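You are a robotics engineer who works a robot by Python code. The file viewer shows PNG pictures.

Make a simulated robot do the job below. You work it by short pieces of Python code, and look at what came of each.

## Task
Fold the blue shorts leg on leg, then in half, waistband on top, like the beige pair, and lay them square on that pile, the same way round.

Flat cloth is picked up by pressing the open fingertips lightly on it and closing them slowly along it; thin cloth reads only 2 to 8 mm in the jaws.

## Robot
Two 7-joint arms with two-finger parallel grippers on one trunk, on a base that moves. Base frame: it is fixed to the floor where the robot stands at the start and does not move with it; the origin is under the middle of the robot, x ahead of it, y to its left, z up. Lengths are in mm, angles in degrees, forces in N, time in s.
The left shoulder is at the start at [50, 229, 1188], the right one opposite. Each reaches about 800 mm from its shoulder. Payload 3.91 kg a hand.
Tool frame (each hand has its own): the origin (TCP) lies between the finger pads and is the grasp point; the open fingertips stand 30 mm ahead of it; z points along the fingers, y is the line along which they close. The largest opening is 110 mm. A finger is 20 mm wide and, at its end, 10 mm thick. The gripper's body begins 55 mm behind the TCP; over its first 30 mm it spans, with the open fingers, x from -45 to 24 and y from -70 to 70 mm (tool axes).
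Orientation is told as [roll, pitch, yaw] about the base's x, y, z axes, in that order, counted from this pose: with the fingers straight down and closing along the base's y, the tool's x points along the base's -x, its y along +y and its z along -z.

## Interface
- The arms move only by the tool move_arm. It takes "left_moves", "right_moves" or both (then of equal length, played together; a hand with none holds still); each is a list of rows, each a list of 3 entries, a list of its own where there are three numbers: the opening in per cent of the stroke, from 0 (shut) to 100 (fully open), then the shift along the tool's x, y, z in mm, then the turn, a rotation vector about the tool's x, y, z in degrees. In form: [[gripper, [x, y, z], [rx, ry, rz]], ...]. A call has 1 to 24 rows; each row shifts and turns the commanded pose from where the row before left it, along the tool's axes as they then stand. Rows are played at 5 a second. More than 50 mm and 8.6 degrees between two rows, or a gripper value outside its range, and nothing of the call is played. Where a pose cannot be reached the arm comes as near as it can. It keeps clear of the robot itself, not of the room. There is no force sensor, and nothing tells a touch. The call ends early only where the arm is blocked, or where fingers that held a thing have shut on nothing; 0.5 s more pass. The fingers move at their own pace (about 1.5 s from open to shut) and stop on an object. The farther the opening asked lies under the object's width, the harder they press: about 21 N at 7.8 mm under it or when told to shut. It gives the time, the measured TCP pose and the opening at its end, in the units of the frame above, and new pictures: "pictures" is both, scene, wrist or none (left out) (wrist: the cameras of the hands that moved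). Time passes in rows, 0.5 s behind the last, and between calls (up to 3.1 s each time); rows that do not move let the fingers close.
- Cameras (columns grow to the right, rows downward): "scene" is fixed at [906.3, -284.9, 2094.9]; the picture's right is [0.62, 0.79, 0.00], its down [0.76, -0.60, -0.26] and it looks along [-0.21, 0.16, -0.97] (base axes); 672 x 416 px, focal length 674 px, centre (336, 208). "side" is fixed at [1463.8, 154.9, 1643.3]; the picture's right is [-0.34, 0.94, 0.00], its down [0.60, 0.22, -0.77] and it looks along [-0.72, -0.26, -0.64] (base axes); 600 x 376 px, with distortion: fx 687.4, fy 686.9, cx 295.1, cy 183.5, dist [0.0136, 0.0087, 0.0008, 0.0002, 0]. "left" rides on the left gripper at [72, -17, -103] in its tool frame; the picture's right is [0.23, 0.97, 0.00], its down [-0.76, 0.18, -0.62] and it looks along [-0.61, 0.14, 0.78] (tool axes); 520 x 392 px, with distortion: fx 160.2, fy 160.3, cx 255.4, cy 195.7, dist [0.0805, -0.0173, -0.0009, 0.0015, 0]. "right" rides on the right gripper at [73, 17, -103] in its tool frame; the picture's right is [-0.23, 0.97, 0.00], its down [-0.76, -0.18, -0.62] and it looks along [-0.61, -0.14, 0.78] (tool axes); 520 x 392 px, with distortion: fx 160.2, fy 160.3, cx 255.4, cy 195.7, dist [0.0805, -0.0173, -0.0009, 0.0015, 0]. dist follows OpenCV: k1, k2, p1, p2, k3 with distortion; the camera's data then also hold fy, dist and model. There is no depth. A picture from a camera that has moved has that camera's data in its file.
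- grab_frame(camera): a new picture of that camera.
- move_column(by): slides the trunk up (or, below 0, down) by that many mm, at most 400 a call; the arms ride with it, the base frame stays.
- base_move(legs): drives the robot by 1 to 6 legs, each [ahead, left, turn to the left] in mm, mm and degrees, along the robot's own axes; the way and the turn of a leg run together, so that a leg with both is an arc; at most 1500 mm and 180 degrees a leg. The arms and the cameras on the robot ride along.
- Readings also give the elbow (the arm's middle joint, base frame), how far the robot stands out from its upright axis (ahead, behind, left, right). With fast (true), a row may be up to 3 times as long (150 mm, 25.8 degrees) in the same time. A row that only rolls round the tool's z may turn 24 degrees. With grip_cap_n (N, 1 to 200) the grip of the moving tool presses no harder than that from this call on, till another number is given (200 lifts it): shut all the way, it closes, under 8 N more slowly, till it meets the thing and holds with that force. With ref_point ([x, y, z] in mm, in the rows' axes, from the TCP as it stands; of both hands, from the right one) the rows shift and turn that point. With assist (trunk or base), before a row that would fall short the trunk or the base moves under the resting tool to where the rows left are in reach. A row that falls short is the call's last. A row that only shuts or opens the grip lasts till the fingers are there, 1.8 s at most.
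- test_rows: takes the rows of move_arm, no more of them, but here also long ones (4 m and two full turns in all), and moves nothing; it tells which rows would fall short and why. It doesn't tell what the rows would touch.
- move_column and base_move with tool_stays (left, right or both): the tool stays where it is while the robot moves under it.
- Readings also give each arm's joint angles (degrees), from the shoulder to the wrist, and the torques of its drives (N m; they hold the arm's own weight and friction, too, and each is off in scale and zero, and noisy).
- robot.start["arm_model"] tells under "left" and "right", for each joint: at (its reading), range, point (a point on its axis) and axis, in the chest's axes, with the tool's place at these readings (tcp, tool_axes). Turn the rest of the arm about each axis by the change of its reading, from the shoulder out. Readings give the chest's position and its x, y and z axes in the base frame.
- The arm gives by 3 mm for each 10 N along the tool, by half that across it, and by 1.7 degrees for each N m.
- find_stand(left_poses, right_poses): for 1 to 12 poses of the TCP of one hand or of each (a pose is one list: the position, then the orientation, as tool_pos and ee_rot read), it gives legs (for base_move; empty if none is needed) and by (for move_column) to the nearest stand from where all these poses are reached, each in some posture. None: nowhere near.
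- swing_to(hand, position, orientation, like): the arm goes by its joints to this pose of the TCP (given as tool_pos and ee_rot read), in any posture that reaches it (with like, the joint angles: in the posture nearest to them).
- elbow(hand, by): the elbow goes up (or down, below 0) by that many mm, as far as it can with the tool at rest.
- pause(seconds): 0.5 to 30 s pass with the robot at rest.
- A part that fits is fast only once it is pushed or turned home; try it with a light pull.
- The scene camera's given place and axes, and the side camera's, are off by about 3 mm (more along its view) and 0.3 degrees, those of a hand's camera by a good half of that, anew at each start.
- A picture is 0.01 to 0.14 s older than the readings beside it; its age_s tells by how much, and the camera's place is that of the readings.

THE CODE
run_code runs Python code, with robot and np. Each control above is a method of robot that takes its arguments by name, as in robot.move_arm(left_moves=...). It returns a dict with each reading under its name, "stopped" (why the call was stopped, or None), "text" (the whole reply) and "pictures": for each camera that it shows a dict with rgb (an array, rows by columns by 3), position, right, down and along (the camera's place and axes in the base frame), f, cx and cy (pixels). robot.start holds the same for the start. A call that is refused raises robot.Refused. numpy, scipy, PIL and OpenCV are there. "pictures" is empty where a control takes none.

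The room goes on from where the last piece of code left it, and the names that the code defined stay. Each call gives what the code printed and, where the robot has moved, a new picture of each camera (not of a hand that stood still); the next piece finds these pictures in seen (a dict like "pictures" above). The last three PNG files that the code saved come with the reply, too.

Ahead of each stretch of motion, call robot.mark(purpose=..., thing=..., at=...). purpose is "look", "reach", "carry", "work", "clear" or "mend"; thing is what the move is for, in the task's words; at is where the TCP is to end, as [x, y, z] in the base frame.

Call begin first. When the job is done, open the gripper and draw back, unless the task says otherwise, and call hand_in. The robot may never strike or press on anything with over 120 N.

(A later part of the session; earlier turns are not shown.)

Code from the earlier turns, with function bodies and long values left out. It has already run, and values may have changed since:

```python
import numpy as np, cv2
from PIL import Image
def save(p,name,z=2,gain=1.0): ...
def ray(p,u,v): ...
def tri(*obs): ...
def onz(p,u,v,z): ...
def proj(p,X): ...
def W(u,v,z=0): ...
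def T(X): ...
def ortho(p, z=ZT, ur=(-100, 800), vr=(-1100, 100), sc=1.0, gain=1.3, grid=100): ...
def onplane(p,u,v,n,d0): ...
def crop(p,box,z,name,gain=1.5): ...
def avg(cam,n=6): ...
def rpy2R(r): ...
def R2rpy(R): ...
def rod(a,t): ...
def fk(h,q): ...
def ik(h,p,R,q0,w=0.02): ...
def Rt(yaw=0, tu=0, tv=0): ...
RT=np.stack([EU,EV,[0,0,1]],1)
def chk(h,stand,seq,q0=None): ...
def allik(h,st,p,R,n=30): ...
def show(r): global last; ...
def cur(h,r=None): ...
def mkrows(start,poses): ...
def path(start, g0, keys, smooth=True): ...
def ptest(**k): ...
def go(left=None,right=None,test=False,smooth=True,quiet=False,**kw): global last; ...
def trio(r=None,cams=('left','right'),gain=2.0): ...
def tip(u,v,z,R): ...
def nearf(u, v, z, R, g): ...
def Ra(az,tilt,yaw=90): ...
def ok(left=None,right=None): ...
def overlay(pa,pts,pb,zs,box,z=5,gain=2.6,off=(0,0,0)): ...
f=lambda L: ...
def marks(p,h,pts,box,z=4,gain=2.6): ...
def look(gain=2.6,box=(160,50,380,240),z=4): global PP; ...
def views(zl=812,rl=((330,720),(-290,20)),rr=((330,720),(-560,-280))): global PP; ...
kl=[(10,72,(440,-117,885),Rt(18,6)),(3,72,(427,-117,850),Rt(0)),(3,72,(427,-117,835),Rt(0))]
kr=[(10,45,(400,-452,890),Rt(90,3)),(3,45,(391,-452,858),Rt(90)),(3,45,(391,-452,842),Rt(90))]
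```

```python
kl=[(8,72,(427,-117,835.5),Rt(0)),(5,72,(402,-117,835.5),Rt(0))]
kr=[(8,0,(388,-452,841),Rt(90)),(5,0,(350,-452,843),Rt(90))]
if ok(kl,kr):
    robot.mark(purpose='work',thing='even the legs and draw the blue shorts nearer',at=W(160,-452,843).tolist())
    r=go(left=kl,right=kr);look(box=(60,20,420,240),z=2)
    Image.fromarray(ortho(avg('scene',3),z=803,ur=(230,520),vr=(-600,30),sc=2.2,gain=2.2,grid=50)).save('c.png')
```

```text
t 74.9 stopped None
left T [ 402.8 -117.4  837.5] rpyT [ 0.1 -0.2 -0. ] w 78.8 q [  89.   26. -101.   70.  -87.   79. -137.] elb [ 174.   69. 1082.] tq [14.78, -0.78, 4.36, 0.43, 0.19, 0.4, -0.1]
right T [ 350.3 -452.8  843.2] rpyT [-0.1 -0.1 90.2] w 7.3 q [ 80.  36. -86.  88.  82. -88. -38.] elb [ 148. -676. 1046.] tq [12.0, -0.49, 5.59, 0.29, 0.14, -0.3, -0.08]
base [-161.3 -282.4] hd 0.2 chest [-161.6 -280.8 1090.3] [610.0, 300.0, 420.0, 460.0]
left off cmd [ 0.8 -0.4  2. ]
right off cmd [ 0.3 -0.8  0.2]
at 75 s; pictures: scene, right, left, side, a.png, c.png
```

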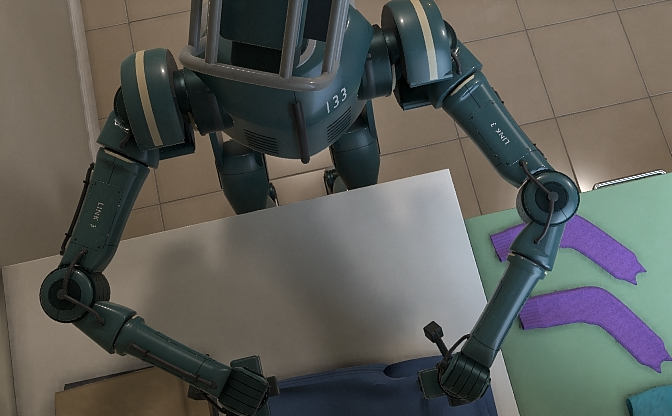

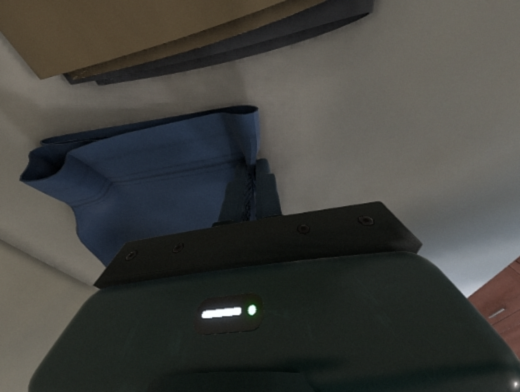

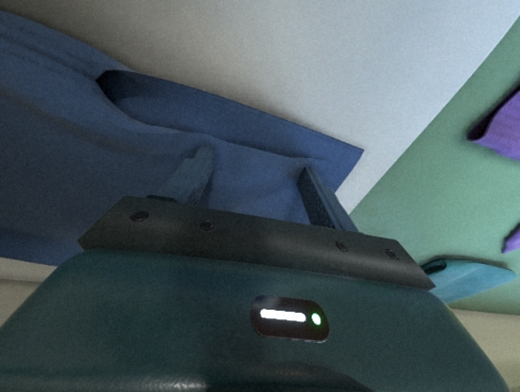

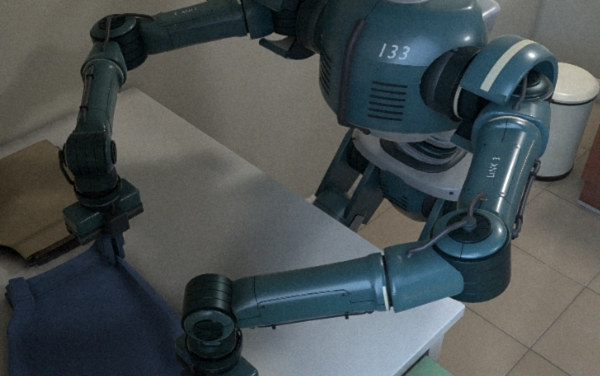

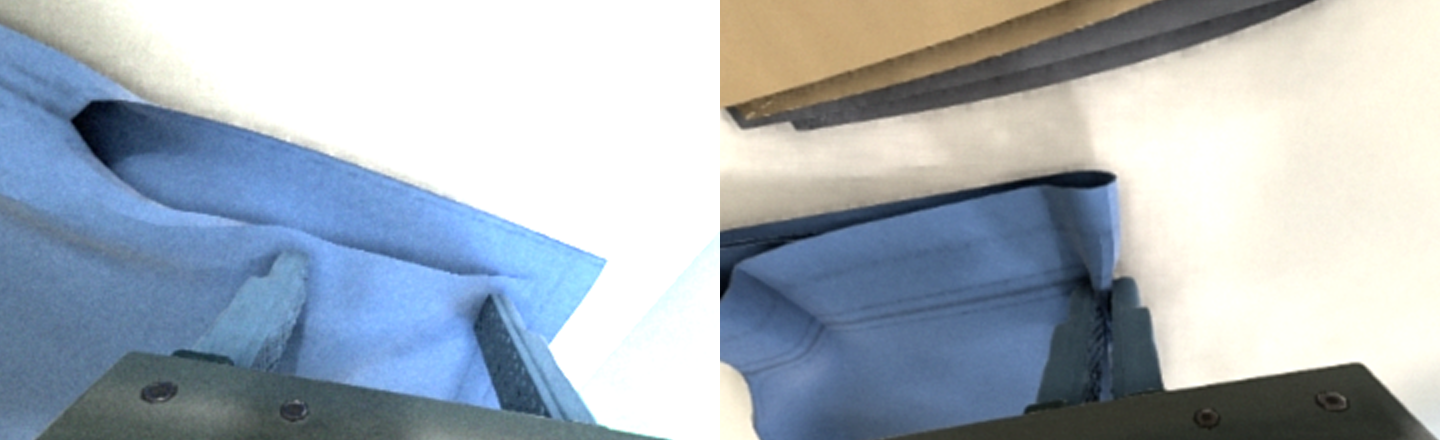

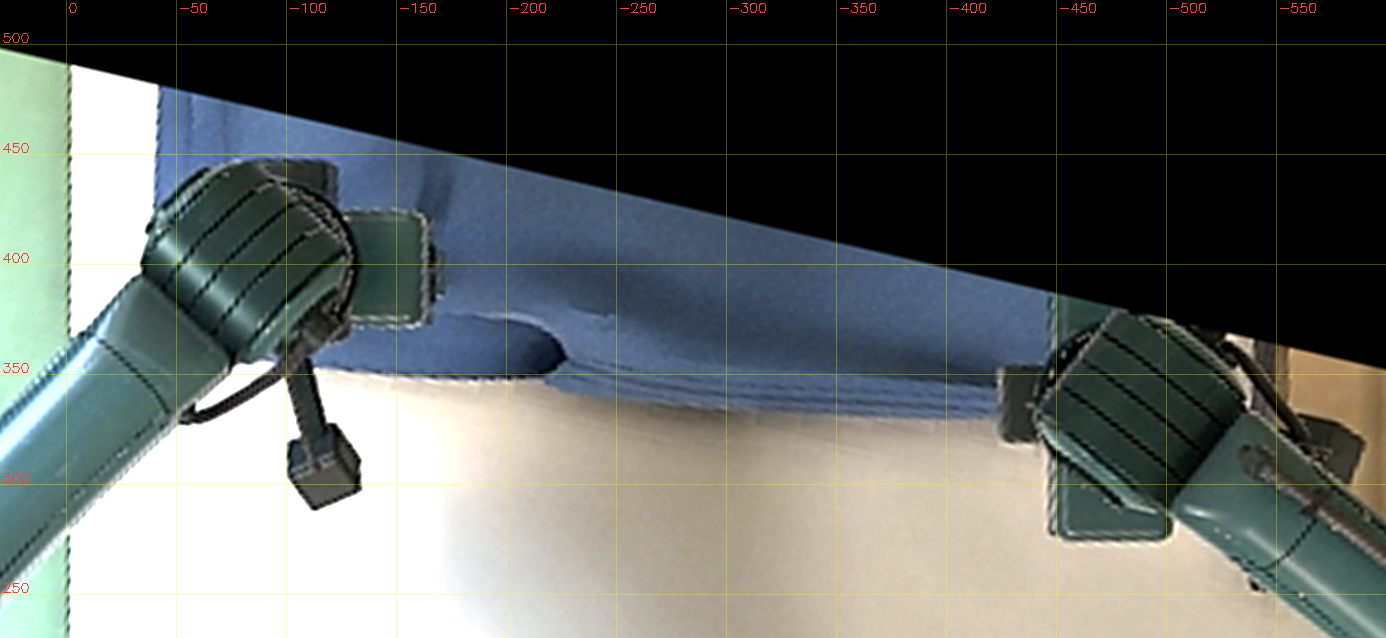

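```python
kl=[(8,72,(312,-117,835.5),Rt(0))]
kr=[(8,0,(263,-452,843),Rt(90))]
if ok(kl,kr):
    r=go(left=kl,right=kr);look(box=(0,0,420,260),z=2)
    Image.fromarray(ortho(avg('scene',3),z=803,ur=(150,520),vr=(-600,30),sc=2.2,gain=2.2,grid=50)).save('c.png')
    crop(avg('side',3),(0,160,340,376),4,'b.png',2.4)
```

```text
t 76.9 stopped None
left T [ 313.  -117.3  837.1] rpyT [ 0.3 -0.2  0.1] w 78.8 q [  91.   38. -102.   97.  -91.   78. -121.] elb [ 144.  123. 1088.] tq [13.28, -0.53, 5.31, 0.77, 0.33, 0.34, -0.14]
right T [ 262.6 -452.8  843.5] rpyT [-0.2  0.  90.1] w 7.3 q [ 79.  46. -87. 110.  81. -88. -25.] elb [ 117. -716. 1046.] tq [9.79, -0.1, 5.29, 0.3, 0.23, -0.2, -0.1]
base [-161.3 -282.4] hd 0.2 chest [-161.6 -280.9 1088.3] [520.0, 300.0, 470.0, 500.0]
left off cmd [ 1.  -0.3  1.6]
right off cmd [-0.4 -0.8  0.5]
at 77 s; pictures: scene, right, left, side, a.png, c.png, b.png
```

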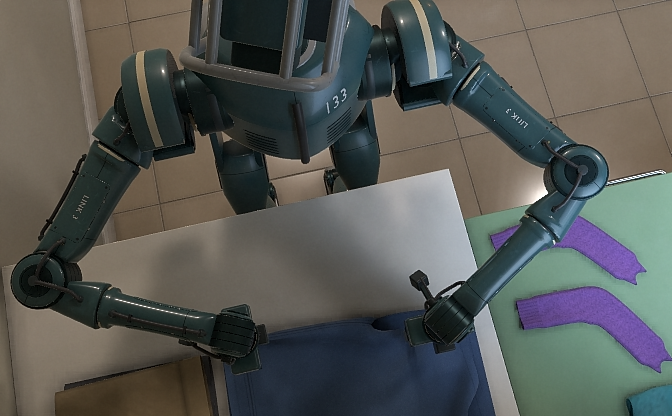

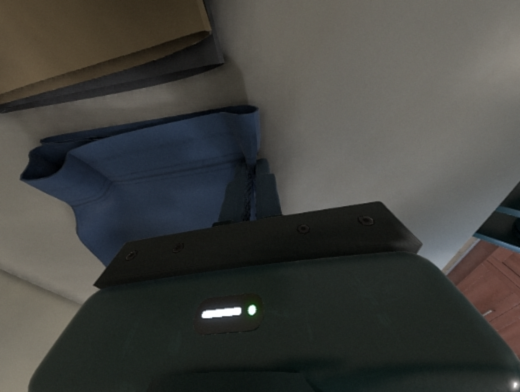

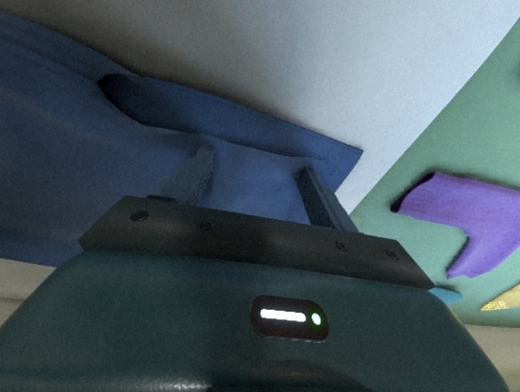

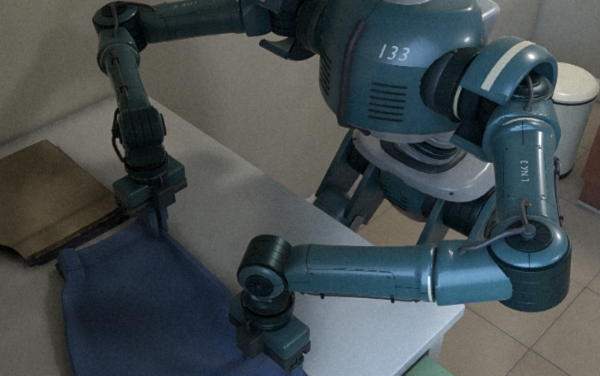

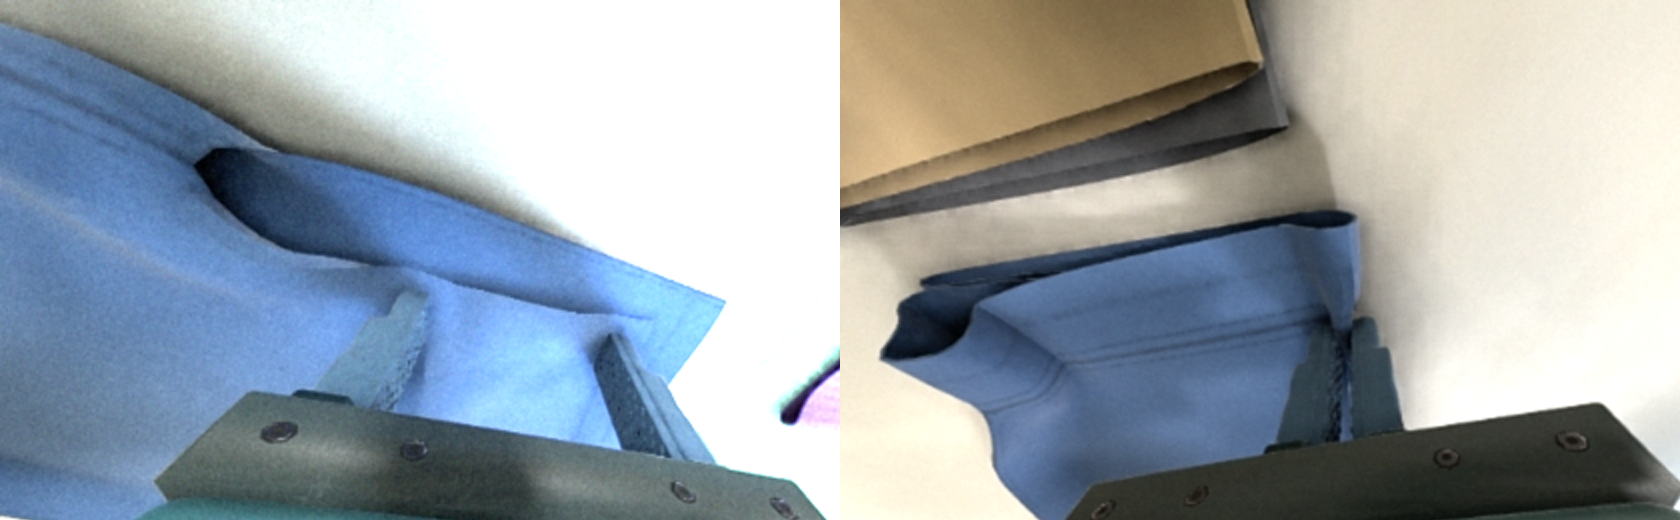

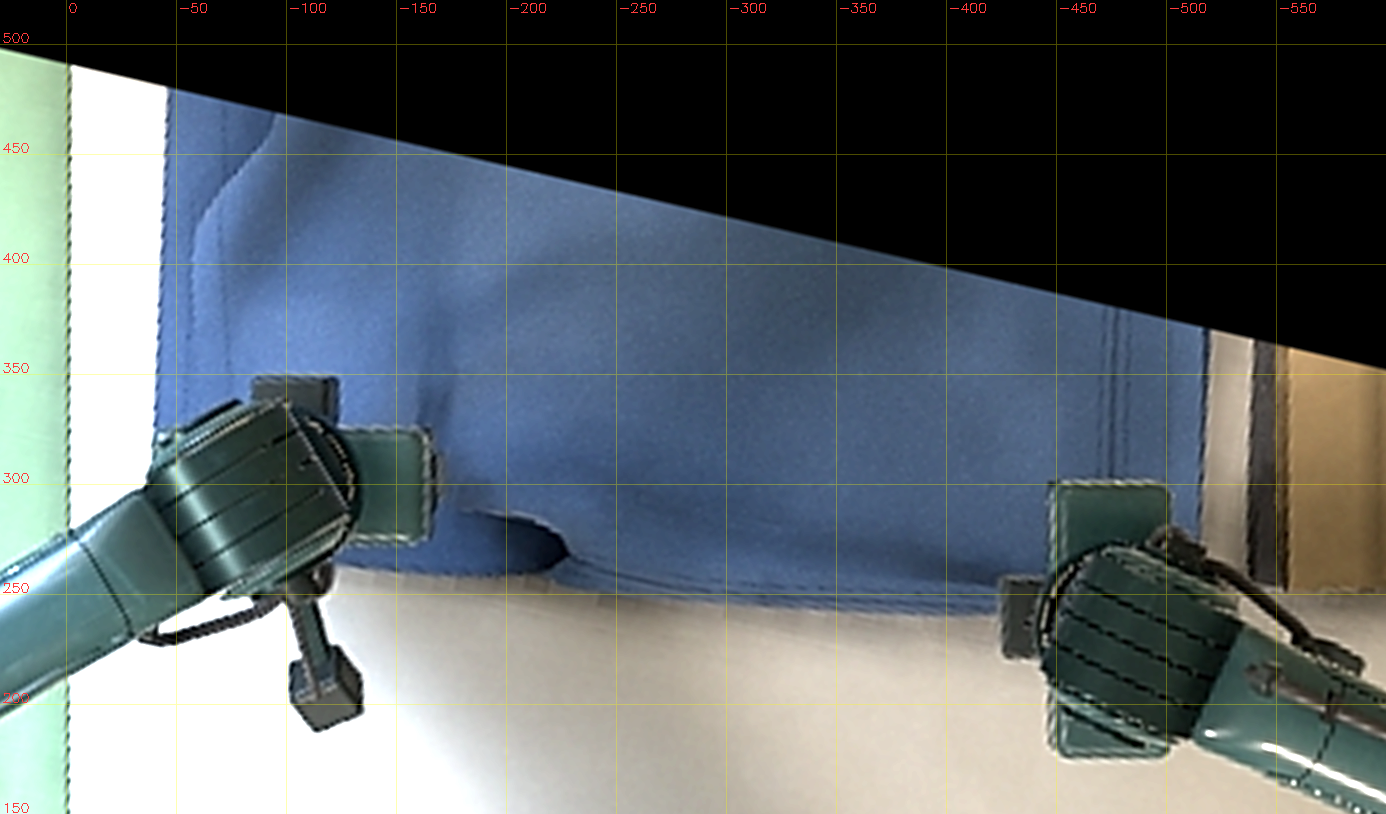

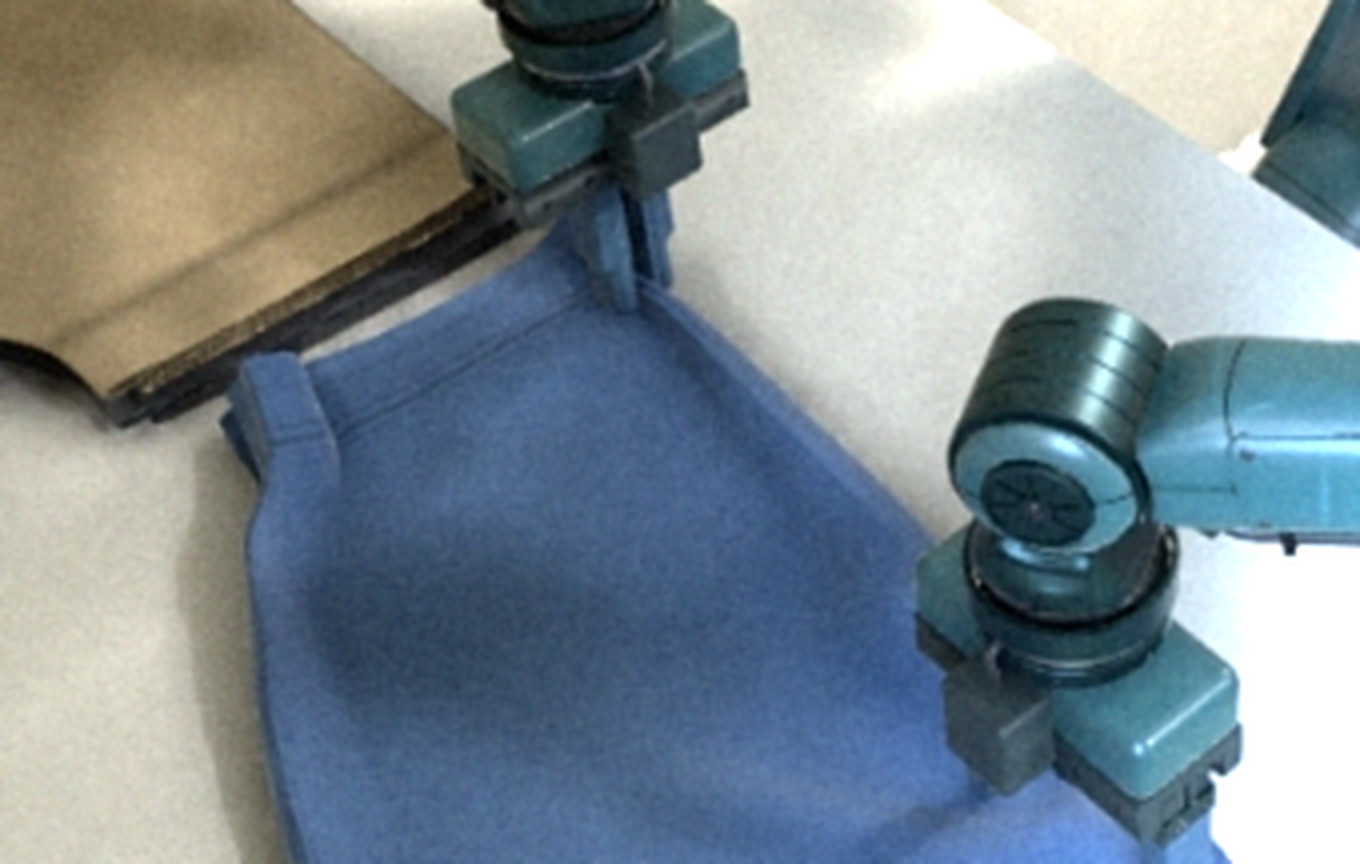

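```python
kl=[(5,72,(200,-115,835.5),Rt(0)),(2,72,(200,-115,835.5),Rt(0)),(5,60,(200,-60,905),Rt(0))]
kr=[(5,0,(155,-450,843),Rt(90)),(2,22,(152,-450,845),Rt(90)),(5,45,(165,-500,915),Rt(90))]
if ok(kl,kr):
    r=go(left=kl,right=kr,smooth=False)
    def top(z=805,ur=(60,520),vr=(-640,30),sc=2.2,name='c.png',gain=2.2):
        p=avg('scene',4);Image.fromarray(ortho(p,z=z,ur=ur,vr=vr,sc=sc,gain=gain,grid=50)).save(name);return p
    PS=top();PD=avg('side',4);crop(PD,(0,120,420,376),3,'b.png',2.4)
```

```text
t 79.8 stopped None
left T [200.8 -60.4 905.2] rpyT [-0.2  0.  -0. ] w 65.9 q [  99.   59.  -99.  126.  -87.   86. -114.] elb [  61.  206. 1114.] tq [10.74, -2.27, 5.81, -0.19, 0.04, 0.13, -0.16]
right T [ 164.7 -500.8  915.8] rpyT [ 0.1  0.  90.1] w 50.0 q [ 84.  63. -79. 134.  91. -96. -19.] elb [  48. -776. 1076.] tq [7.32, -0.33, 4.34, -0.23, -0.18, -0.1, 0.04]
base [-161.3 -282.4] hd 0.2 chest [-161.8 -280.8 1090.3] [410.0, 300.0, 550.0, 560.0]
left off cmd [ 0.8 -0.4  0.2]
right off cmd [-0.3 -0.8  0.8]
at 80 s; pictures: scene, right, left, side, c.png, b.png
```

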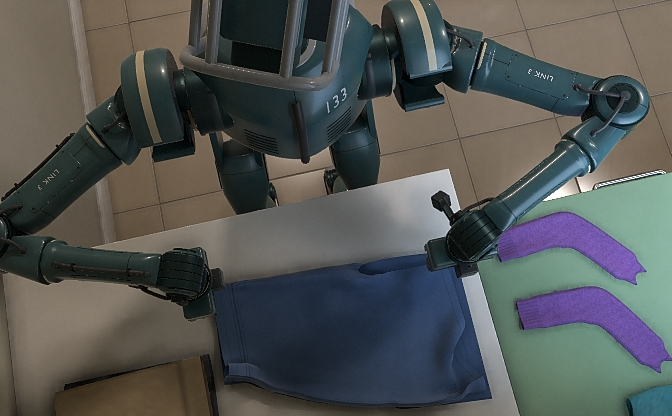

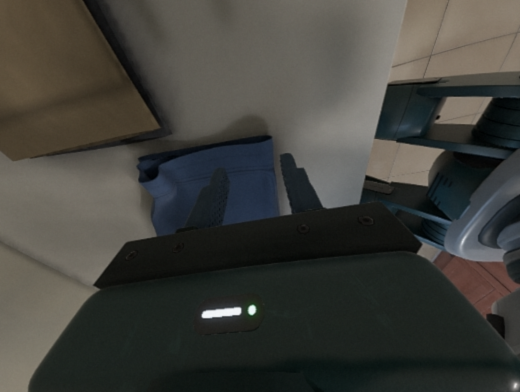

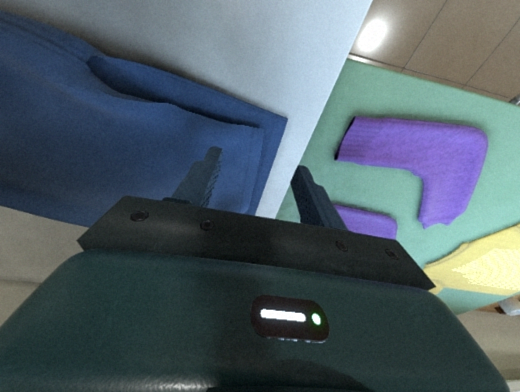

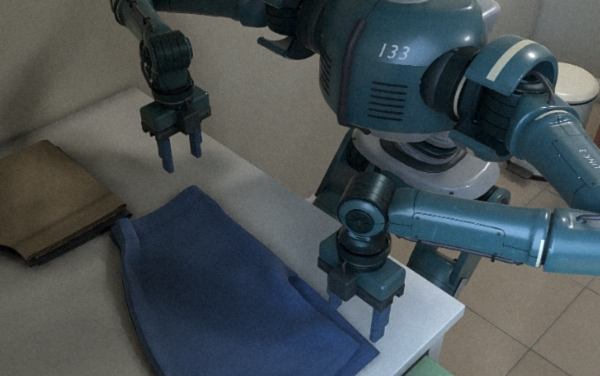

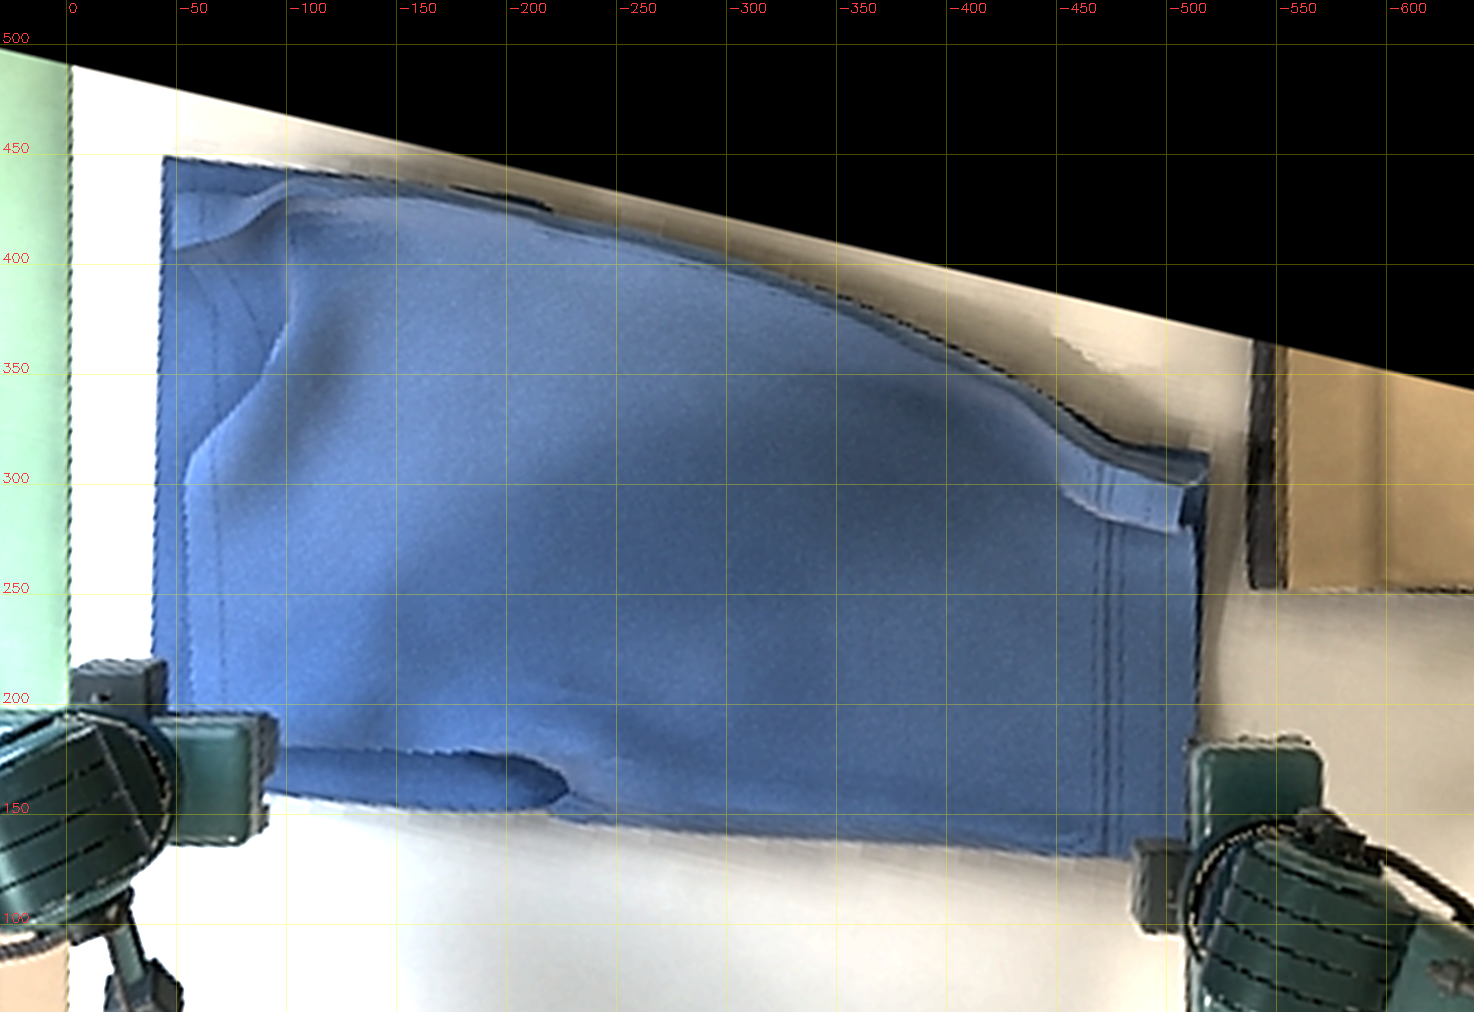

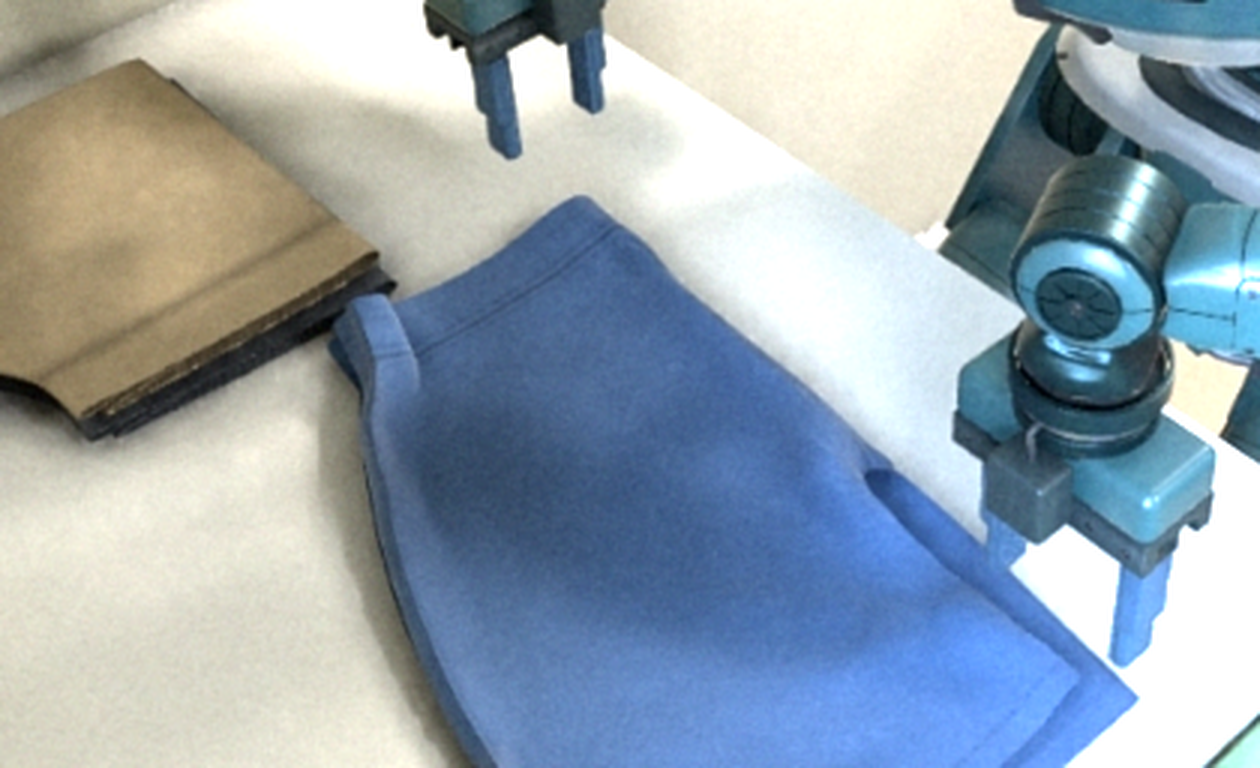

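```python
kl=[(11,36,(418,-68,885),Rt(90))]
kr=[(11,46,(308,-478,890),Rt(90))]
if ok(kl,kr):
    robot.mark(purpose='mend',thing='outer corners of the top leg of the blue shorts',at=W(418,-68,845).tolist())
    r=go(left=kl,right=kr);look(box=(170,50,350,230),z=5,gain=2.8)
    PD=avg('side',4);crop(PD,(40,170,340,376),4,'b.png',2.4)
    A=ortho(PP['left'],z=818,ur=(290,480),vr=(-180,-10),sc=4,gain=2.6,grid=20);B=ortho(PP['right'],z=825,ur=(200,390),vr=(-550,-380),sc=4,gain=2.8,grid=20)
    Image.fromarray(np.hstack([A,B])).save('c.png')
```

```text
t 82.5 stopped None
left T [419.  -68.3 885.9] rpyT [ 0.1  0.2 90. ] w 38.9 q [  94.   30. -101.   66.  -83.   83.  -55.] elb [ 164.   88. 1108.] tq [16.7, -0.01, 5.67, -0.2, -0.05, -0.04, -0.14]
right T [ 308.2 -478.6  890.1] rpyT [ 0.1 -0.1 90.1] w 50.0 q [ 84.  45. -83. 101.  86. -93. -35.] elb [ 122. -714. 1066.] tq [11.05, 0.33, 5.82, 0.41, -0.17, 0.06, 0.06]
base [-161.4 -282.5] hd 0.2 chest [-161.9 -280.8 1089.8] [640.0, 300.0, 440.0, 500.0]
left off cmd [ 1.  -0.3  0.9]
right off cmd [ 0.2 -0.6  0.1]
at 83 s; pictures: scene, right, left, side, a.png, b.png, c.png
```

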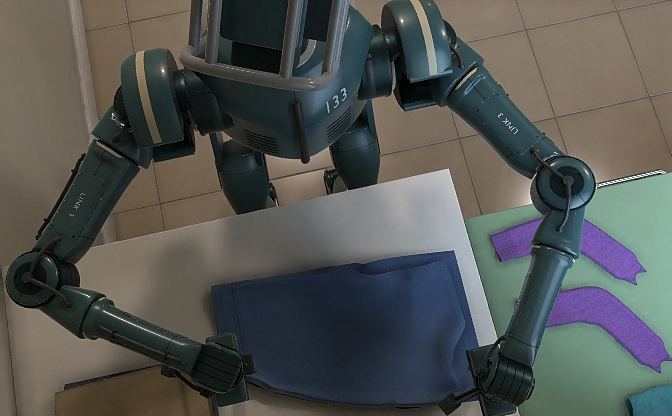

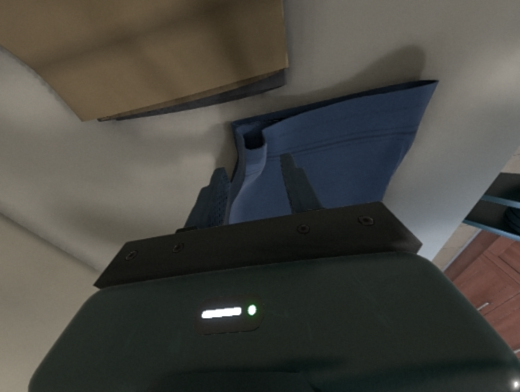

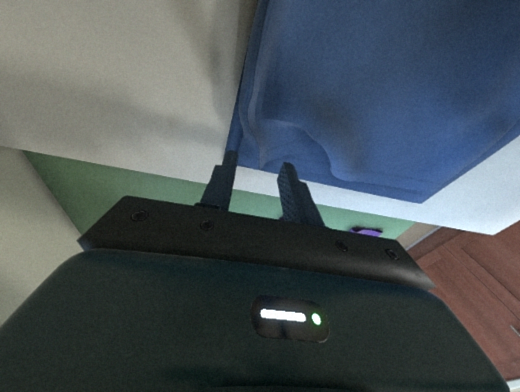

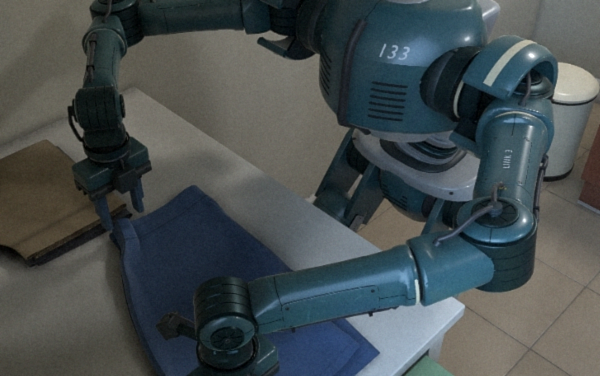

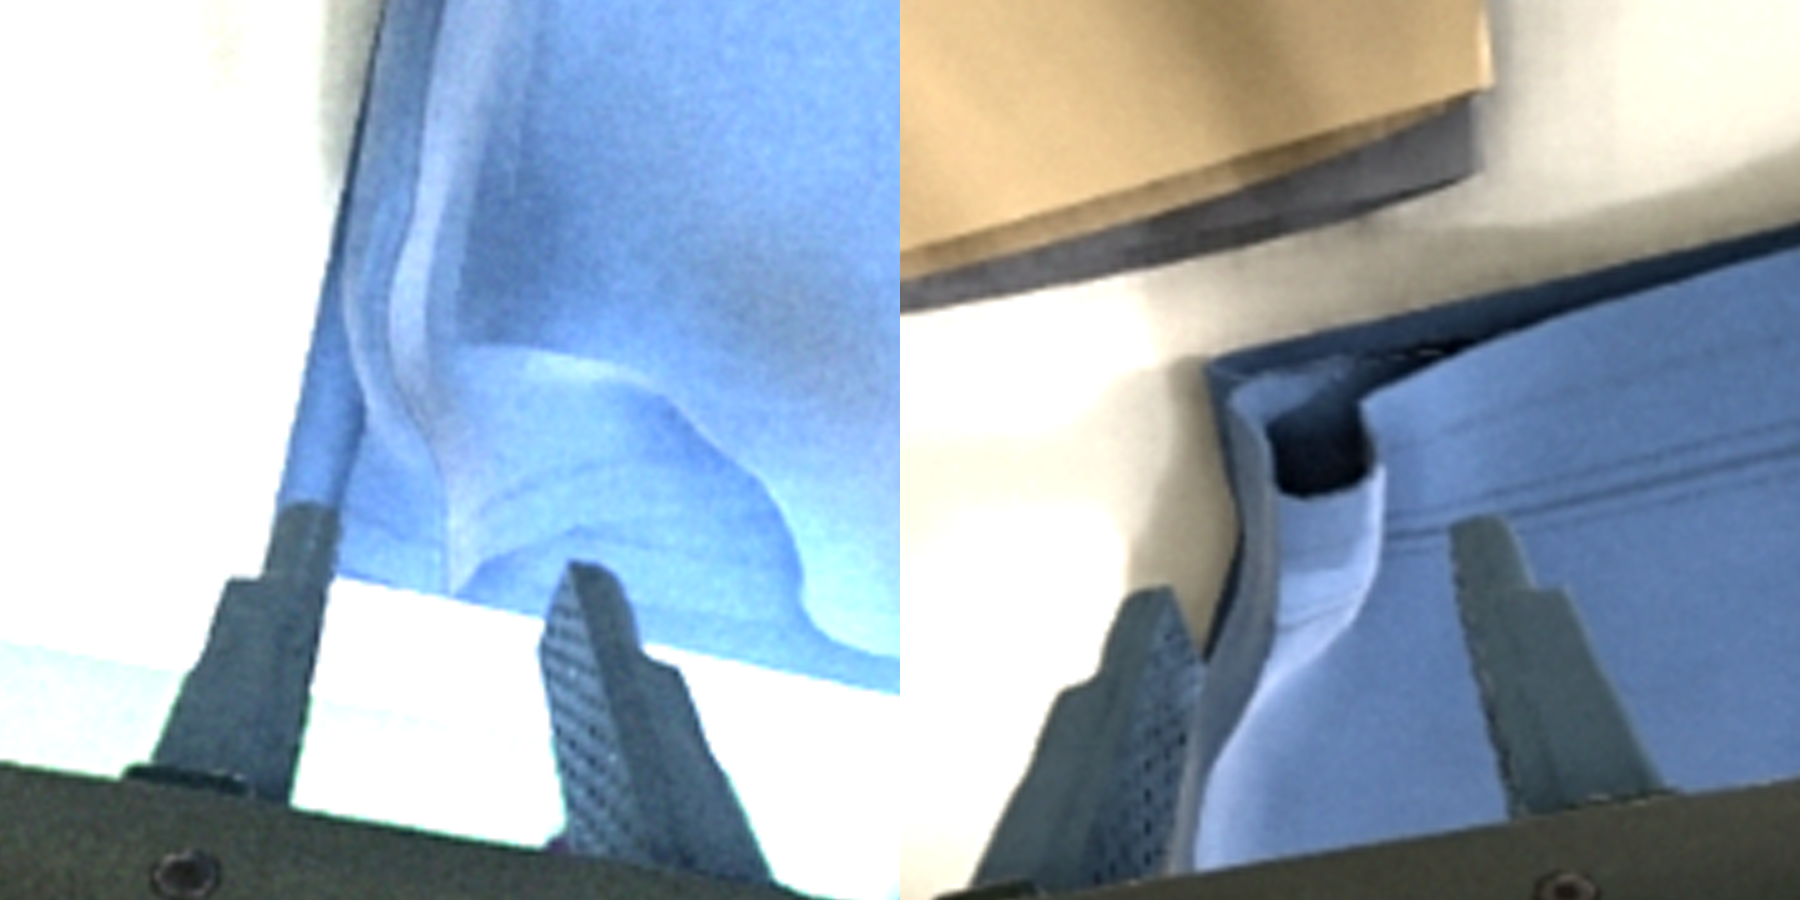

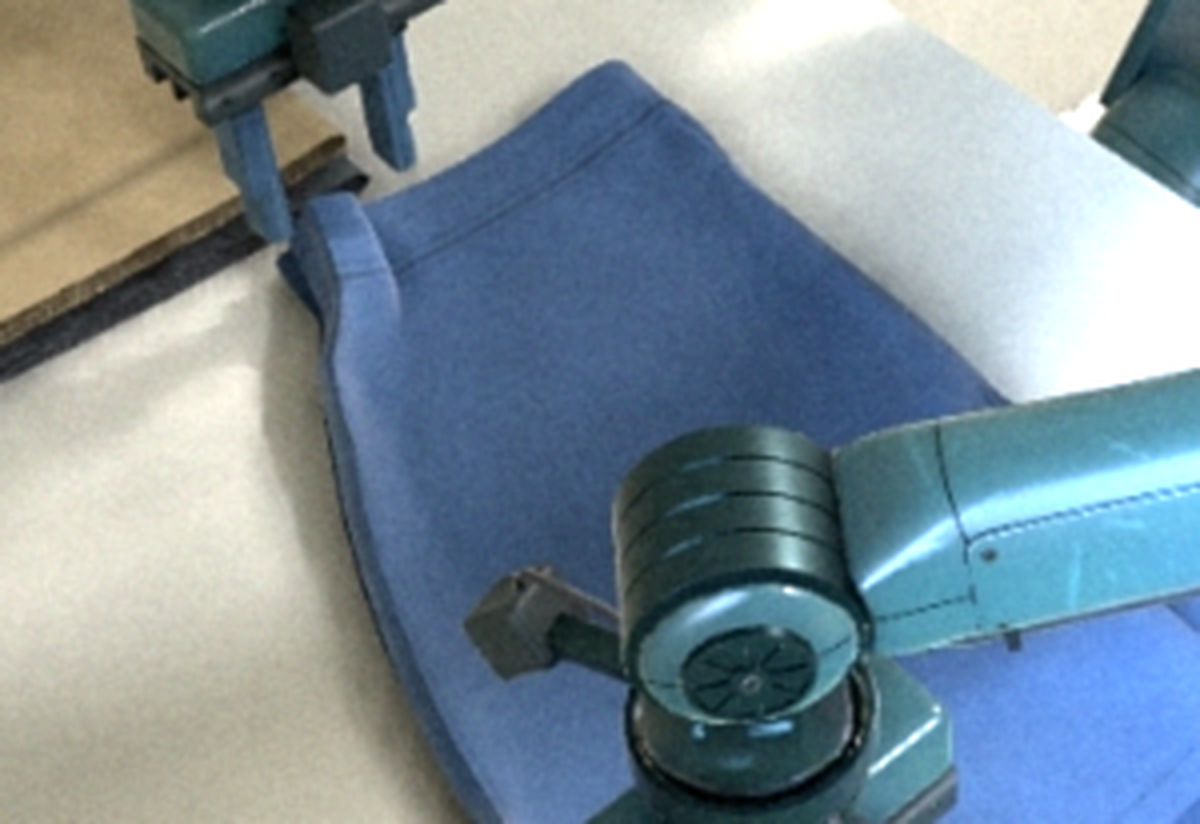

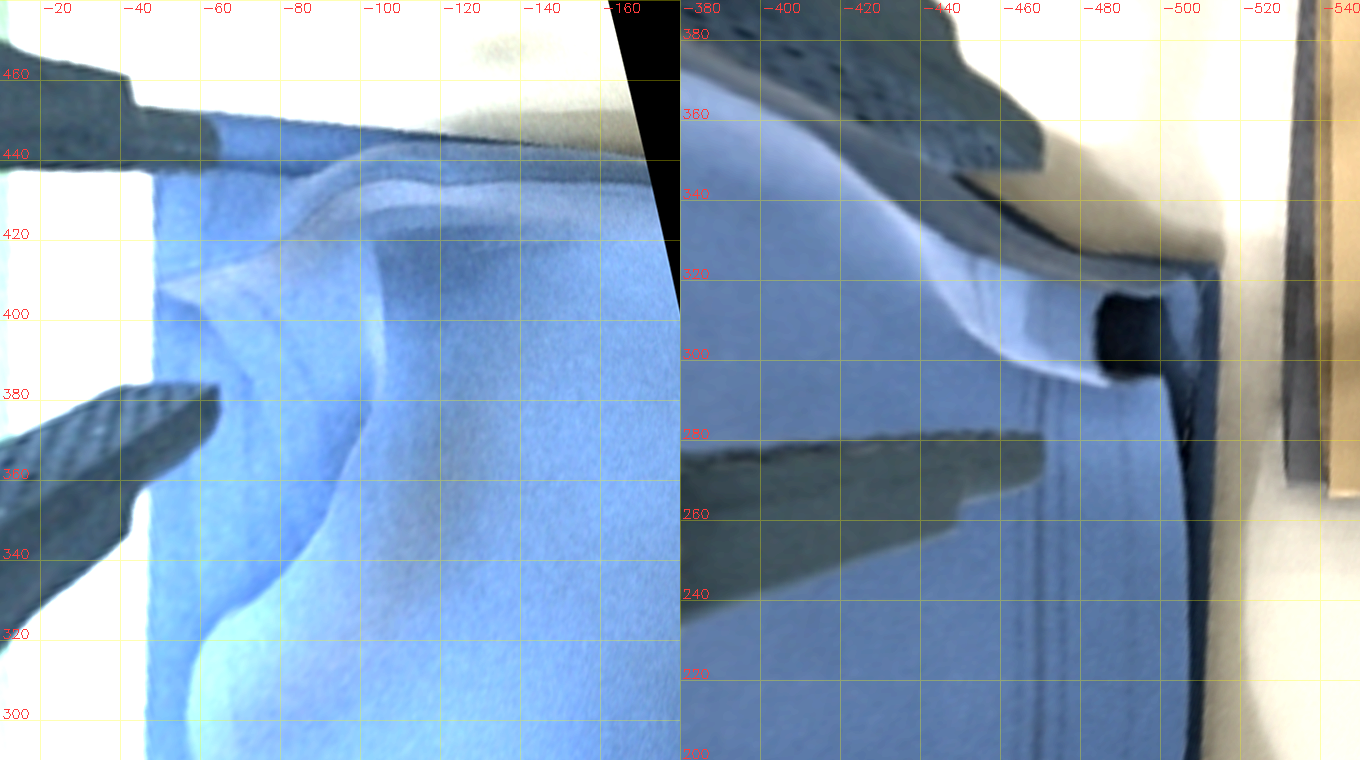

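```python
def shifted(p,off):
    q=dict(p);q['position']=np.array(p['position'])+RT@np.array(off,float);return q
for a,b in[((40+303/4,170+201/4),(170+378/5,50+488/5)),((40+337/4,170+275/4),(170+376/5,50+633/5)),((40+278/4,170+260/4),(170+308/5,50+360/5)),((40+345/4,170+138/4),(170+593/5,50+88/5))]:
    X,e=tri((shifted(PD,(11,9,4)),a[0]-.5,a[1]-.5),(PP['right'],b[0]-.5,b[1]-.5));print(T(X),e)
```

```text
[ 314.5 -496.9  848.3] [1.6, 1.6]
[ 325.  -460.1  837.2] [1.1, 1.1]
[ 326.2 -511.9  810.7] [0.4, 0.4]
[ 267.3 -542.3  825.9] [1.3, 1.3]
at 83 s; pictures: none, as the robot has not moved
```

```python
kl=[(3,36,(418,-77,858),Rt(90)),(3,36,(418,-77,839),Rt(90)),(7,0,(418,-77,839),Rt(90)),(1,0,(418,-77,839),Rt(90))]
kr=[(3,22,(319,-481,880),Rt(90)),(3,22,(319,-481,856),Rt(90)),(7,0,(316,-481,856),Rt(90)),(1,0,(316,-481,856),Rt(90))]
if ok(kl,kr):
    r=go(left=kl,right=kr);look(box=(170,50,350,230),z=5,gain=2.6)
```

```text
t 96.4 stopped None
left T [418.7 -77.  839.5] rpyT [ 0.2  0.2 89.9] w 6.2 q [  90.   28. -102.   65.  -85.   79.  -54.] elb [ 169.   81. 1085.] tq [16.37, -0.73, 5.43, -0.16, -0.04, -0.02, -0.16]
right T [ 316.1 -481.8  855.7] rpyT [-0.  -0.2 90.1] w 3.0 q [ 80.  44. -84.  98.  83. -89. -36.] elb [ 122. -712. 1050.] tq [11.01, 0.18, 5.68, 0.42, -0.12, -0.07, -0.01]
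base [-161.3 -282.4] hd 0.2 chest [-161.9 -280.8 1089.8] [640.0, 300.0, 430.0, 500.0]
left off cmd [0.7 0.  0.5]
right off cmd [ 0.1 -0.8 -0.3]
at 96 s; pictures: scene, right, left, side, a.png
```

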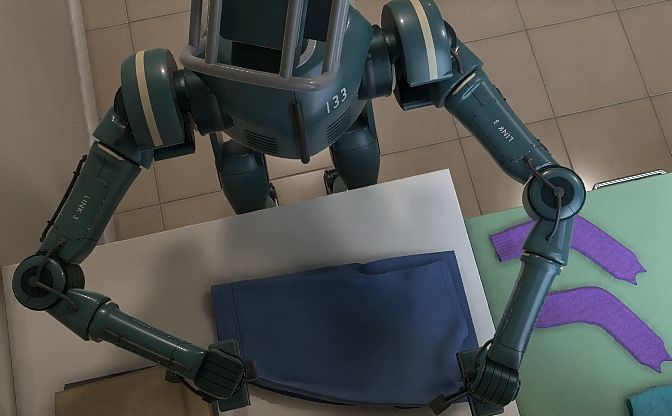

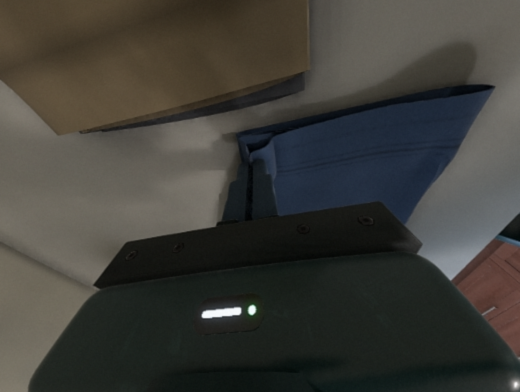

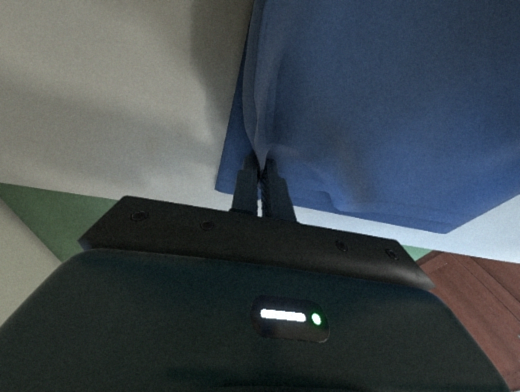

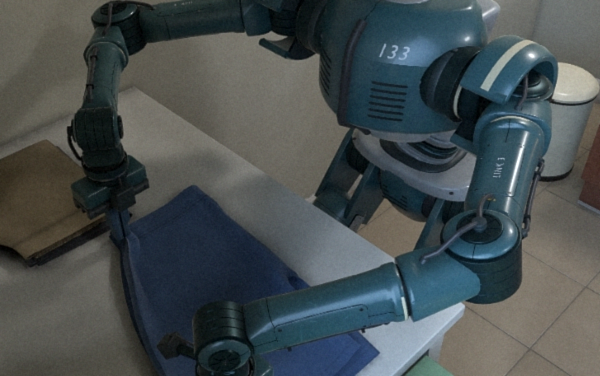

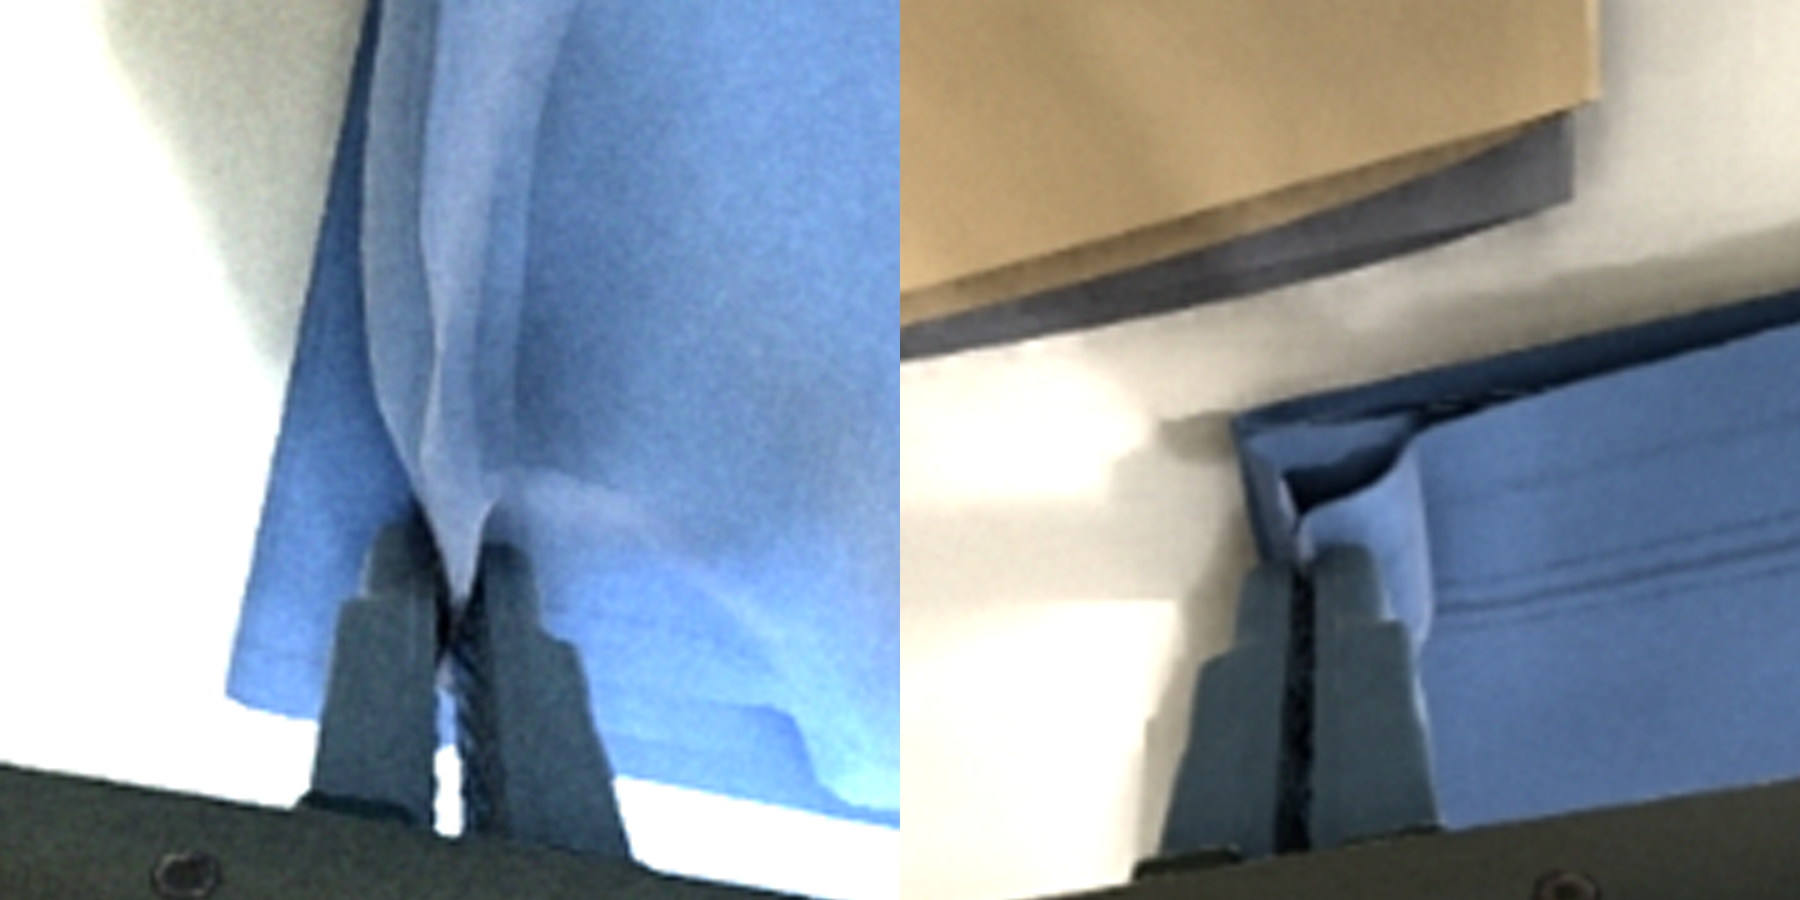

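```python
A1=Rt(90,8);A2=Rt(90,20);B1=Rt(90,2);B2=Rt(90,6)
kl=[(3,0,tip(400,-75,850,Rt(90)),Rt(90)),(5,0,tip(285,-73,975,A1),A1),(7,0,tip(142,-72,1108,A2),A2)]
kr=[(3,0,tip(305,-481,850,Rt(90)),Rt(90)),(5,0,tip(228,-480,918,B1),B1),(7,0,tip(134,-479,1000,B2),B2)]
if ok(kl,kr):
    r=go(left=kl,right=kr);look(box=(120,0,420,240),z=3,gain=2.2)
    PS=top();PD=avg('side',4);crop(PD,(40,0,440,376),3,'b.png',2.2)
```

```text
t 100.0 stopped None
left T [ 132.6  -71.3 1136.6] rpyT [-19.6   0.   90.1] w 3.5 q [134.  59. -82. 131. -61. 103. -14.] elb [  10.  205. 1213.] tq [6.92, -4.21, 4.12, -3.84, -0.49, 0.11, -0.14]
right T [ 130.7 -479.5 1029.4] rpyT [-5.7  0.2 90. ] w 3.0 q [ 102.   58.  -70.  137.  111. -105.   -7.] elb [  65. -763. 1131.] tq [7.34, -1.17, 4.21, -2.71, -0.22, 0.01, 0.03]
base [-161.3 -282.4] hd 0.2 chest [-161.2 -281.  1088.2] [340.0, 300.0, 550.0, 550.0]
left off cmd [0.9 0.7 0.4]
right off cmd [-0.2 -0.5 -0.4]
at 102 s; pictures: scene, right, left, side, a.png, c.png, b.png
```

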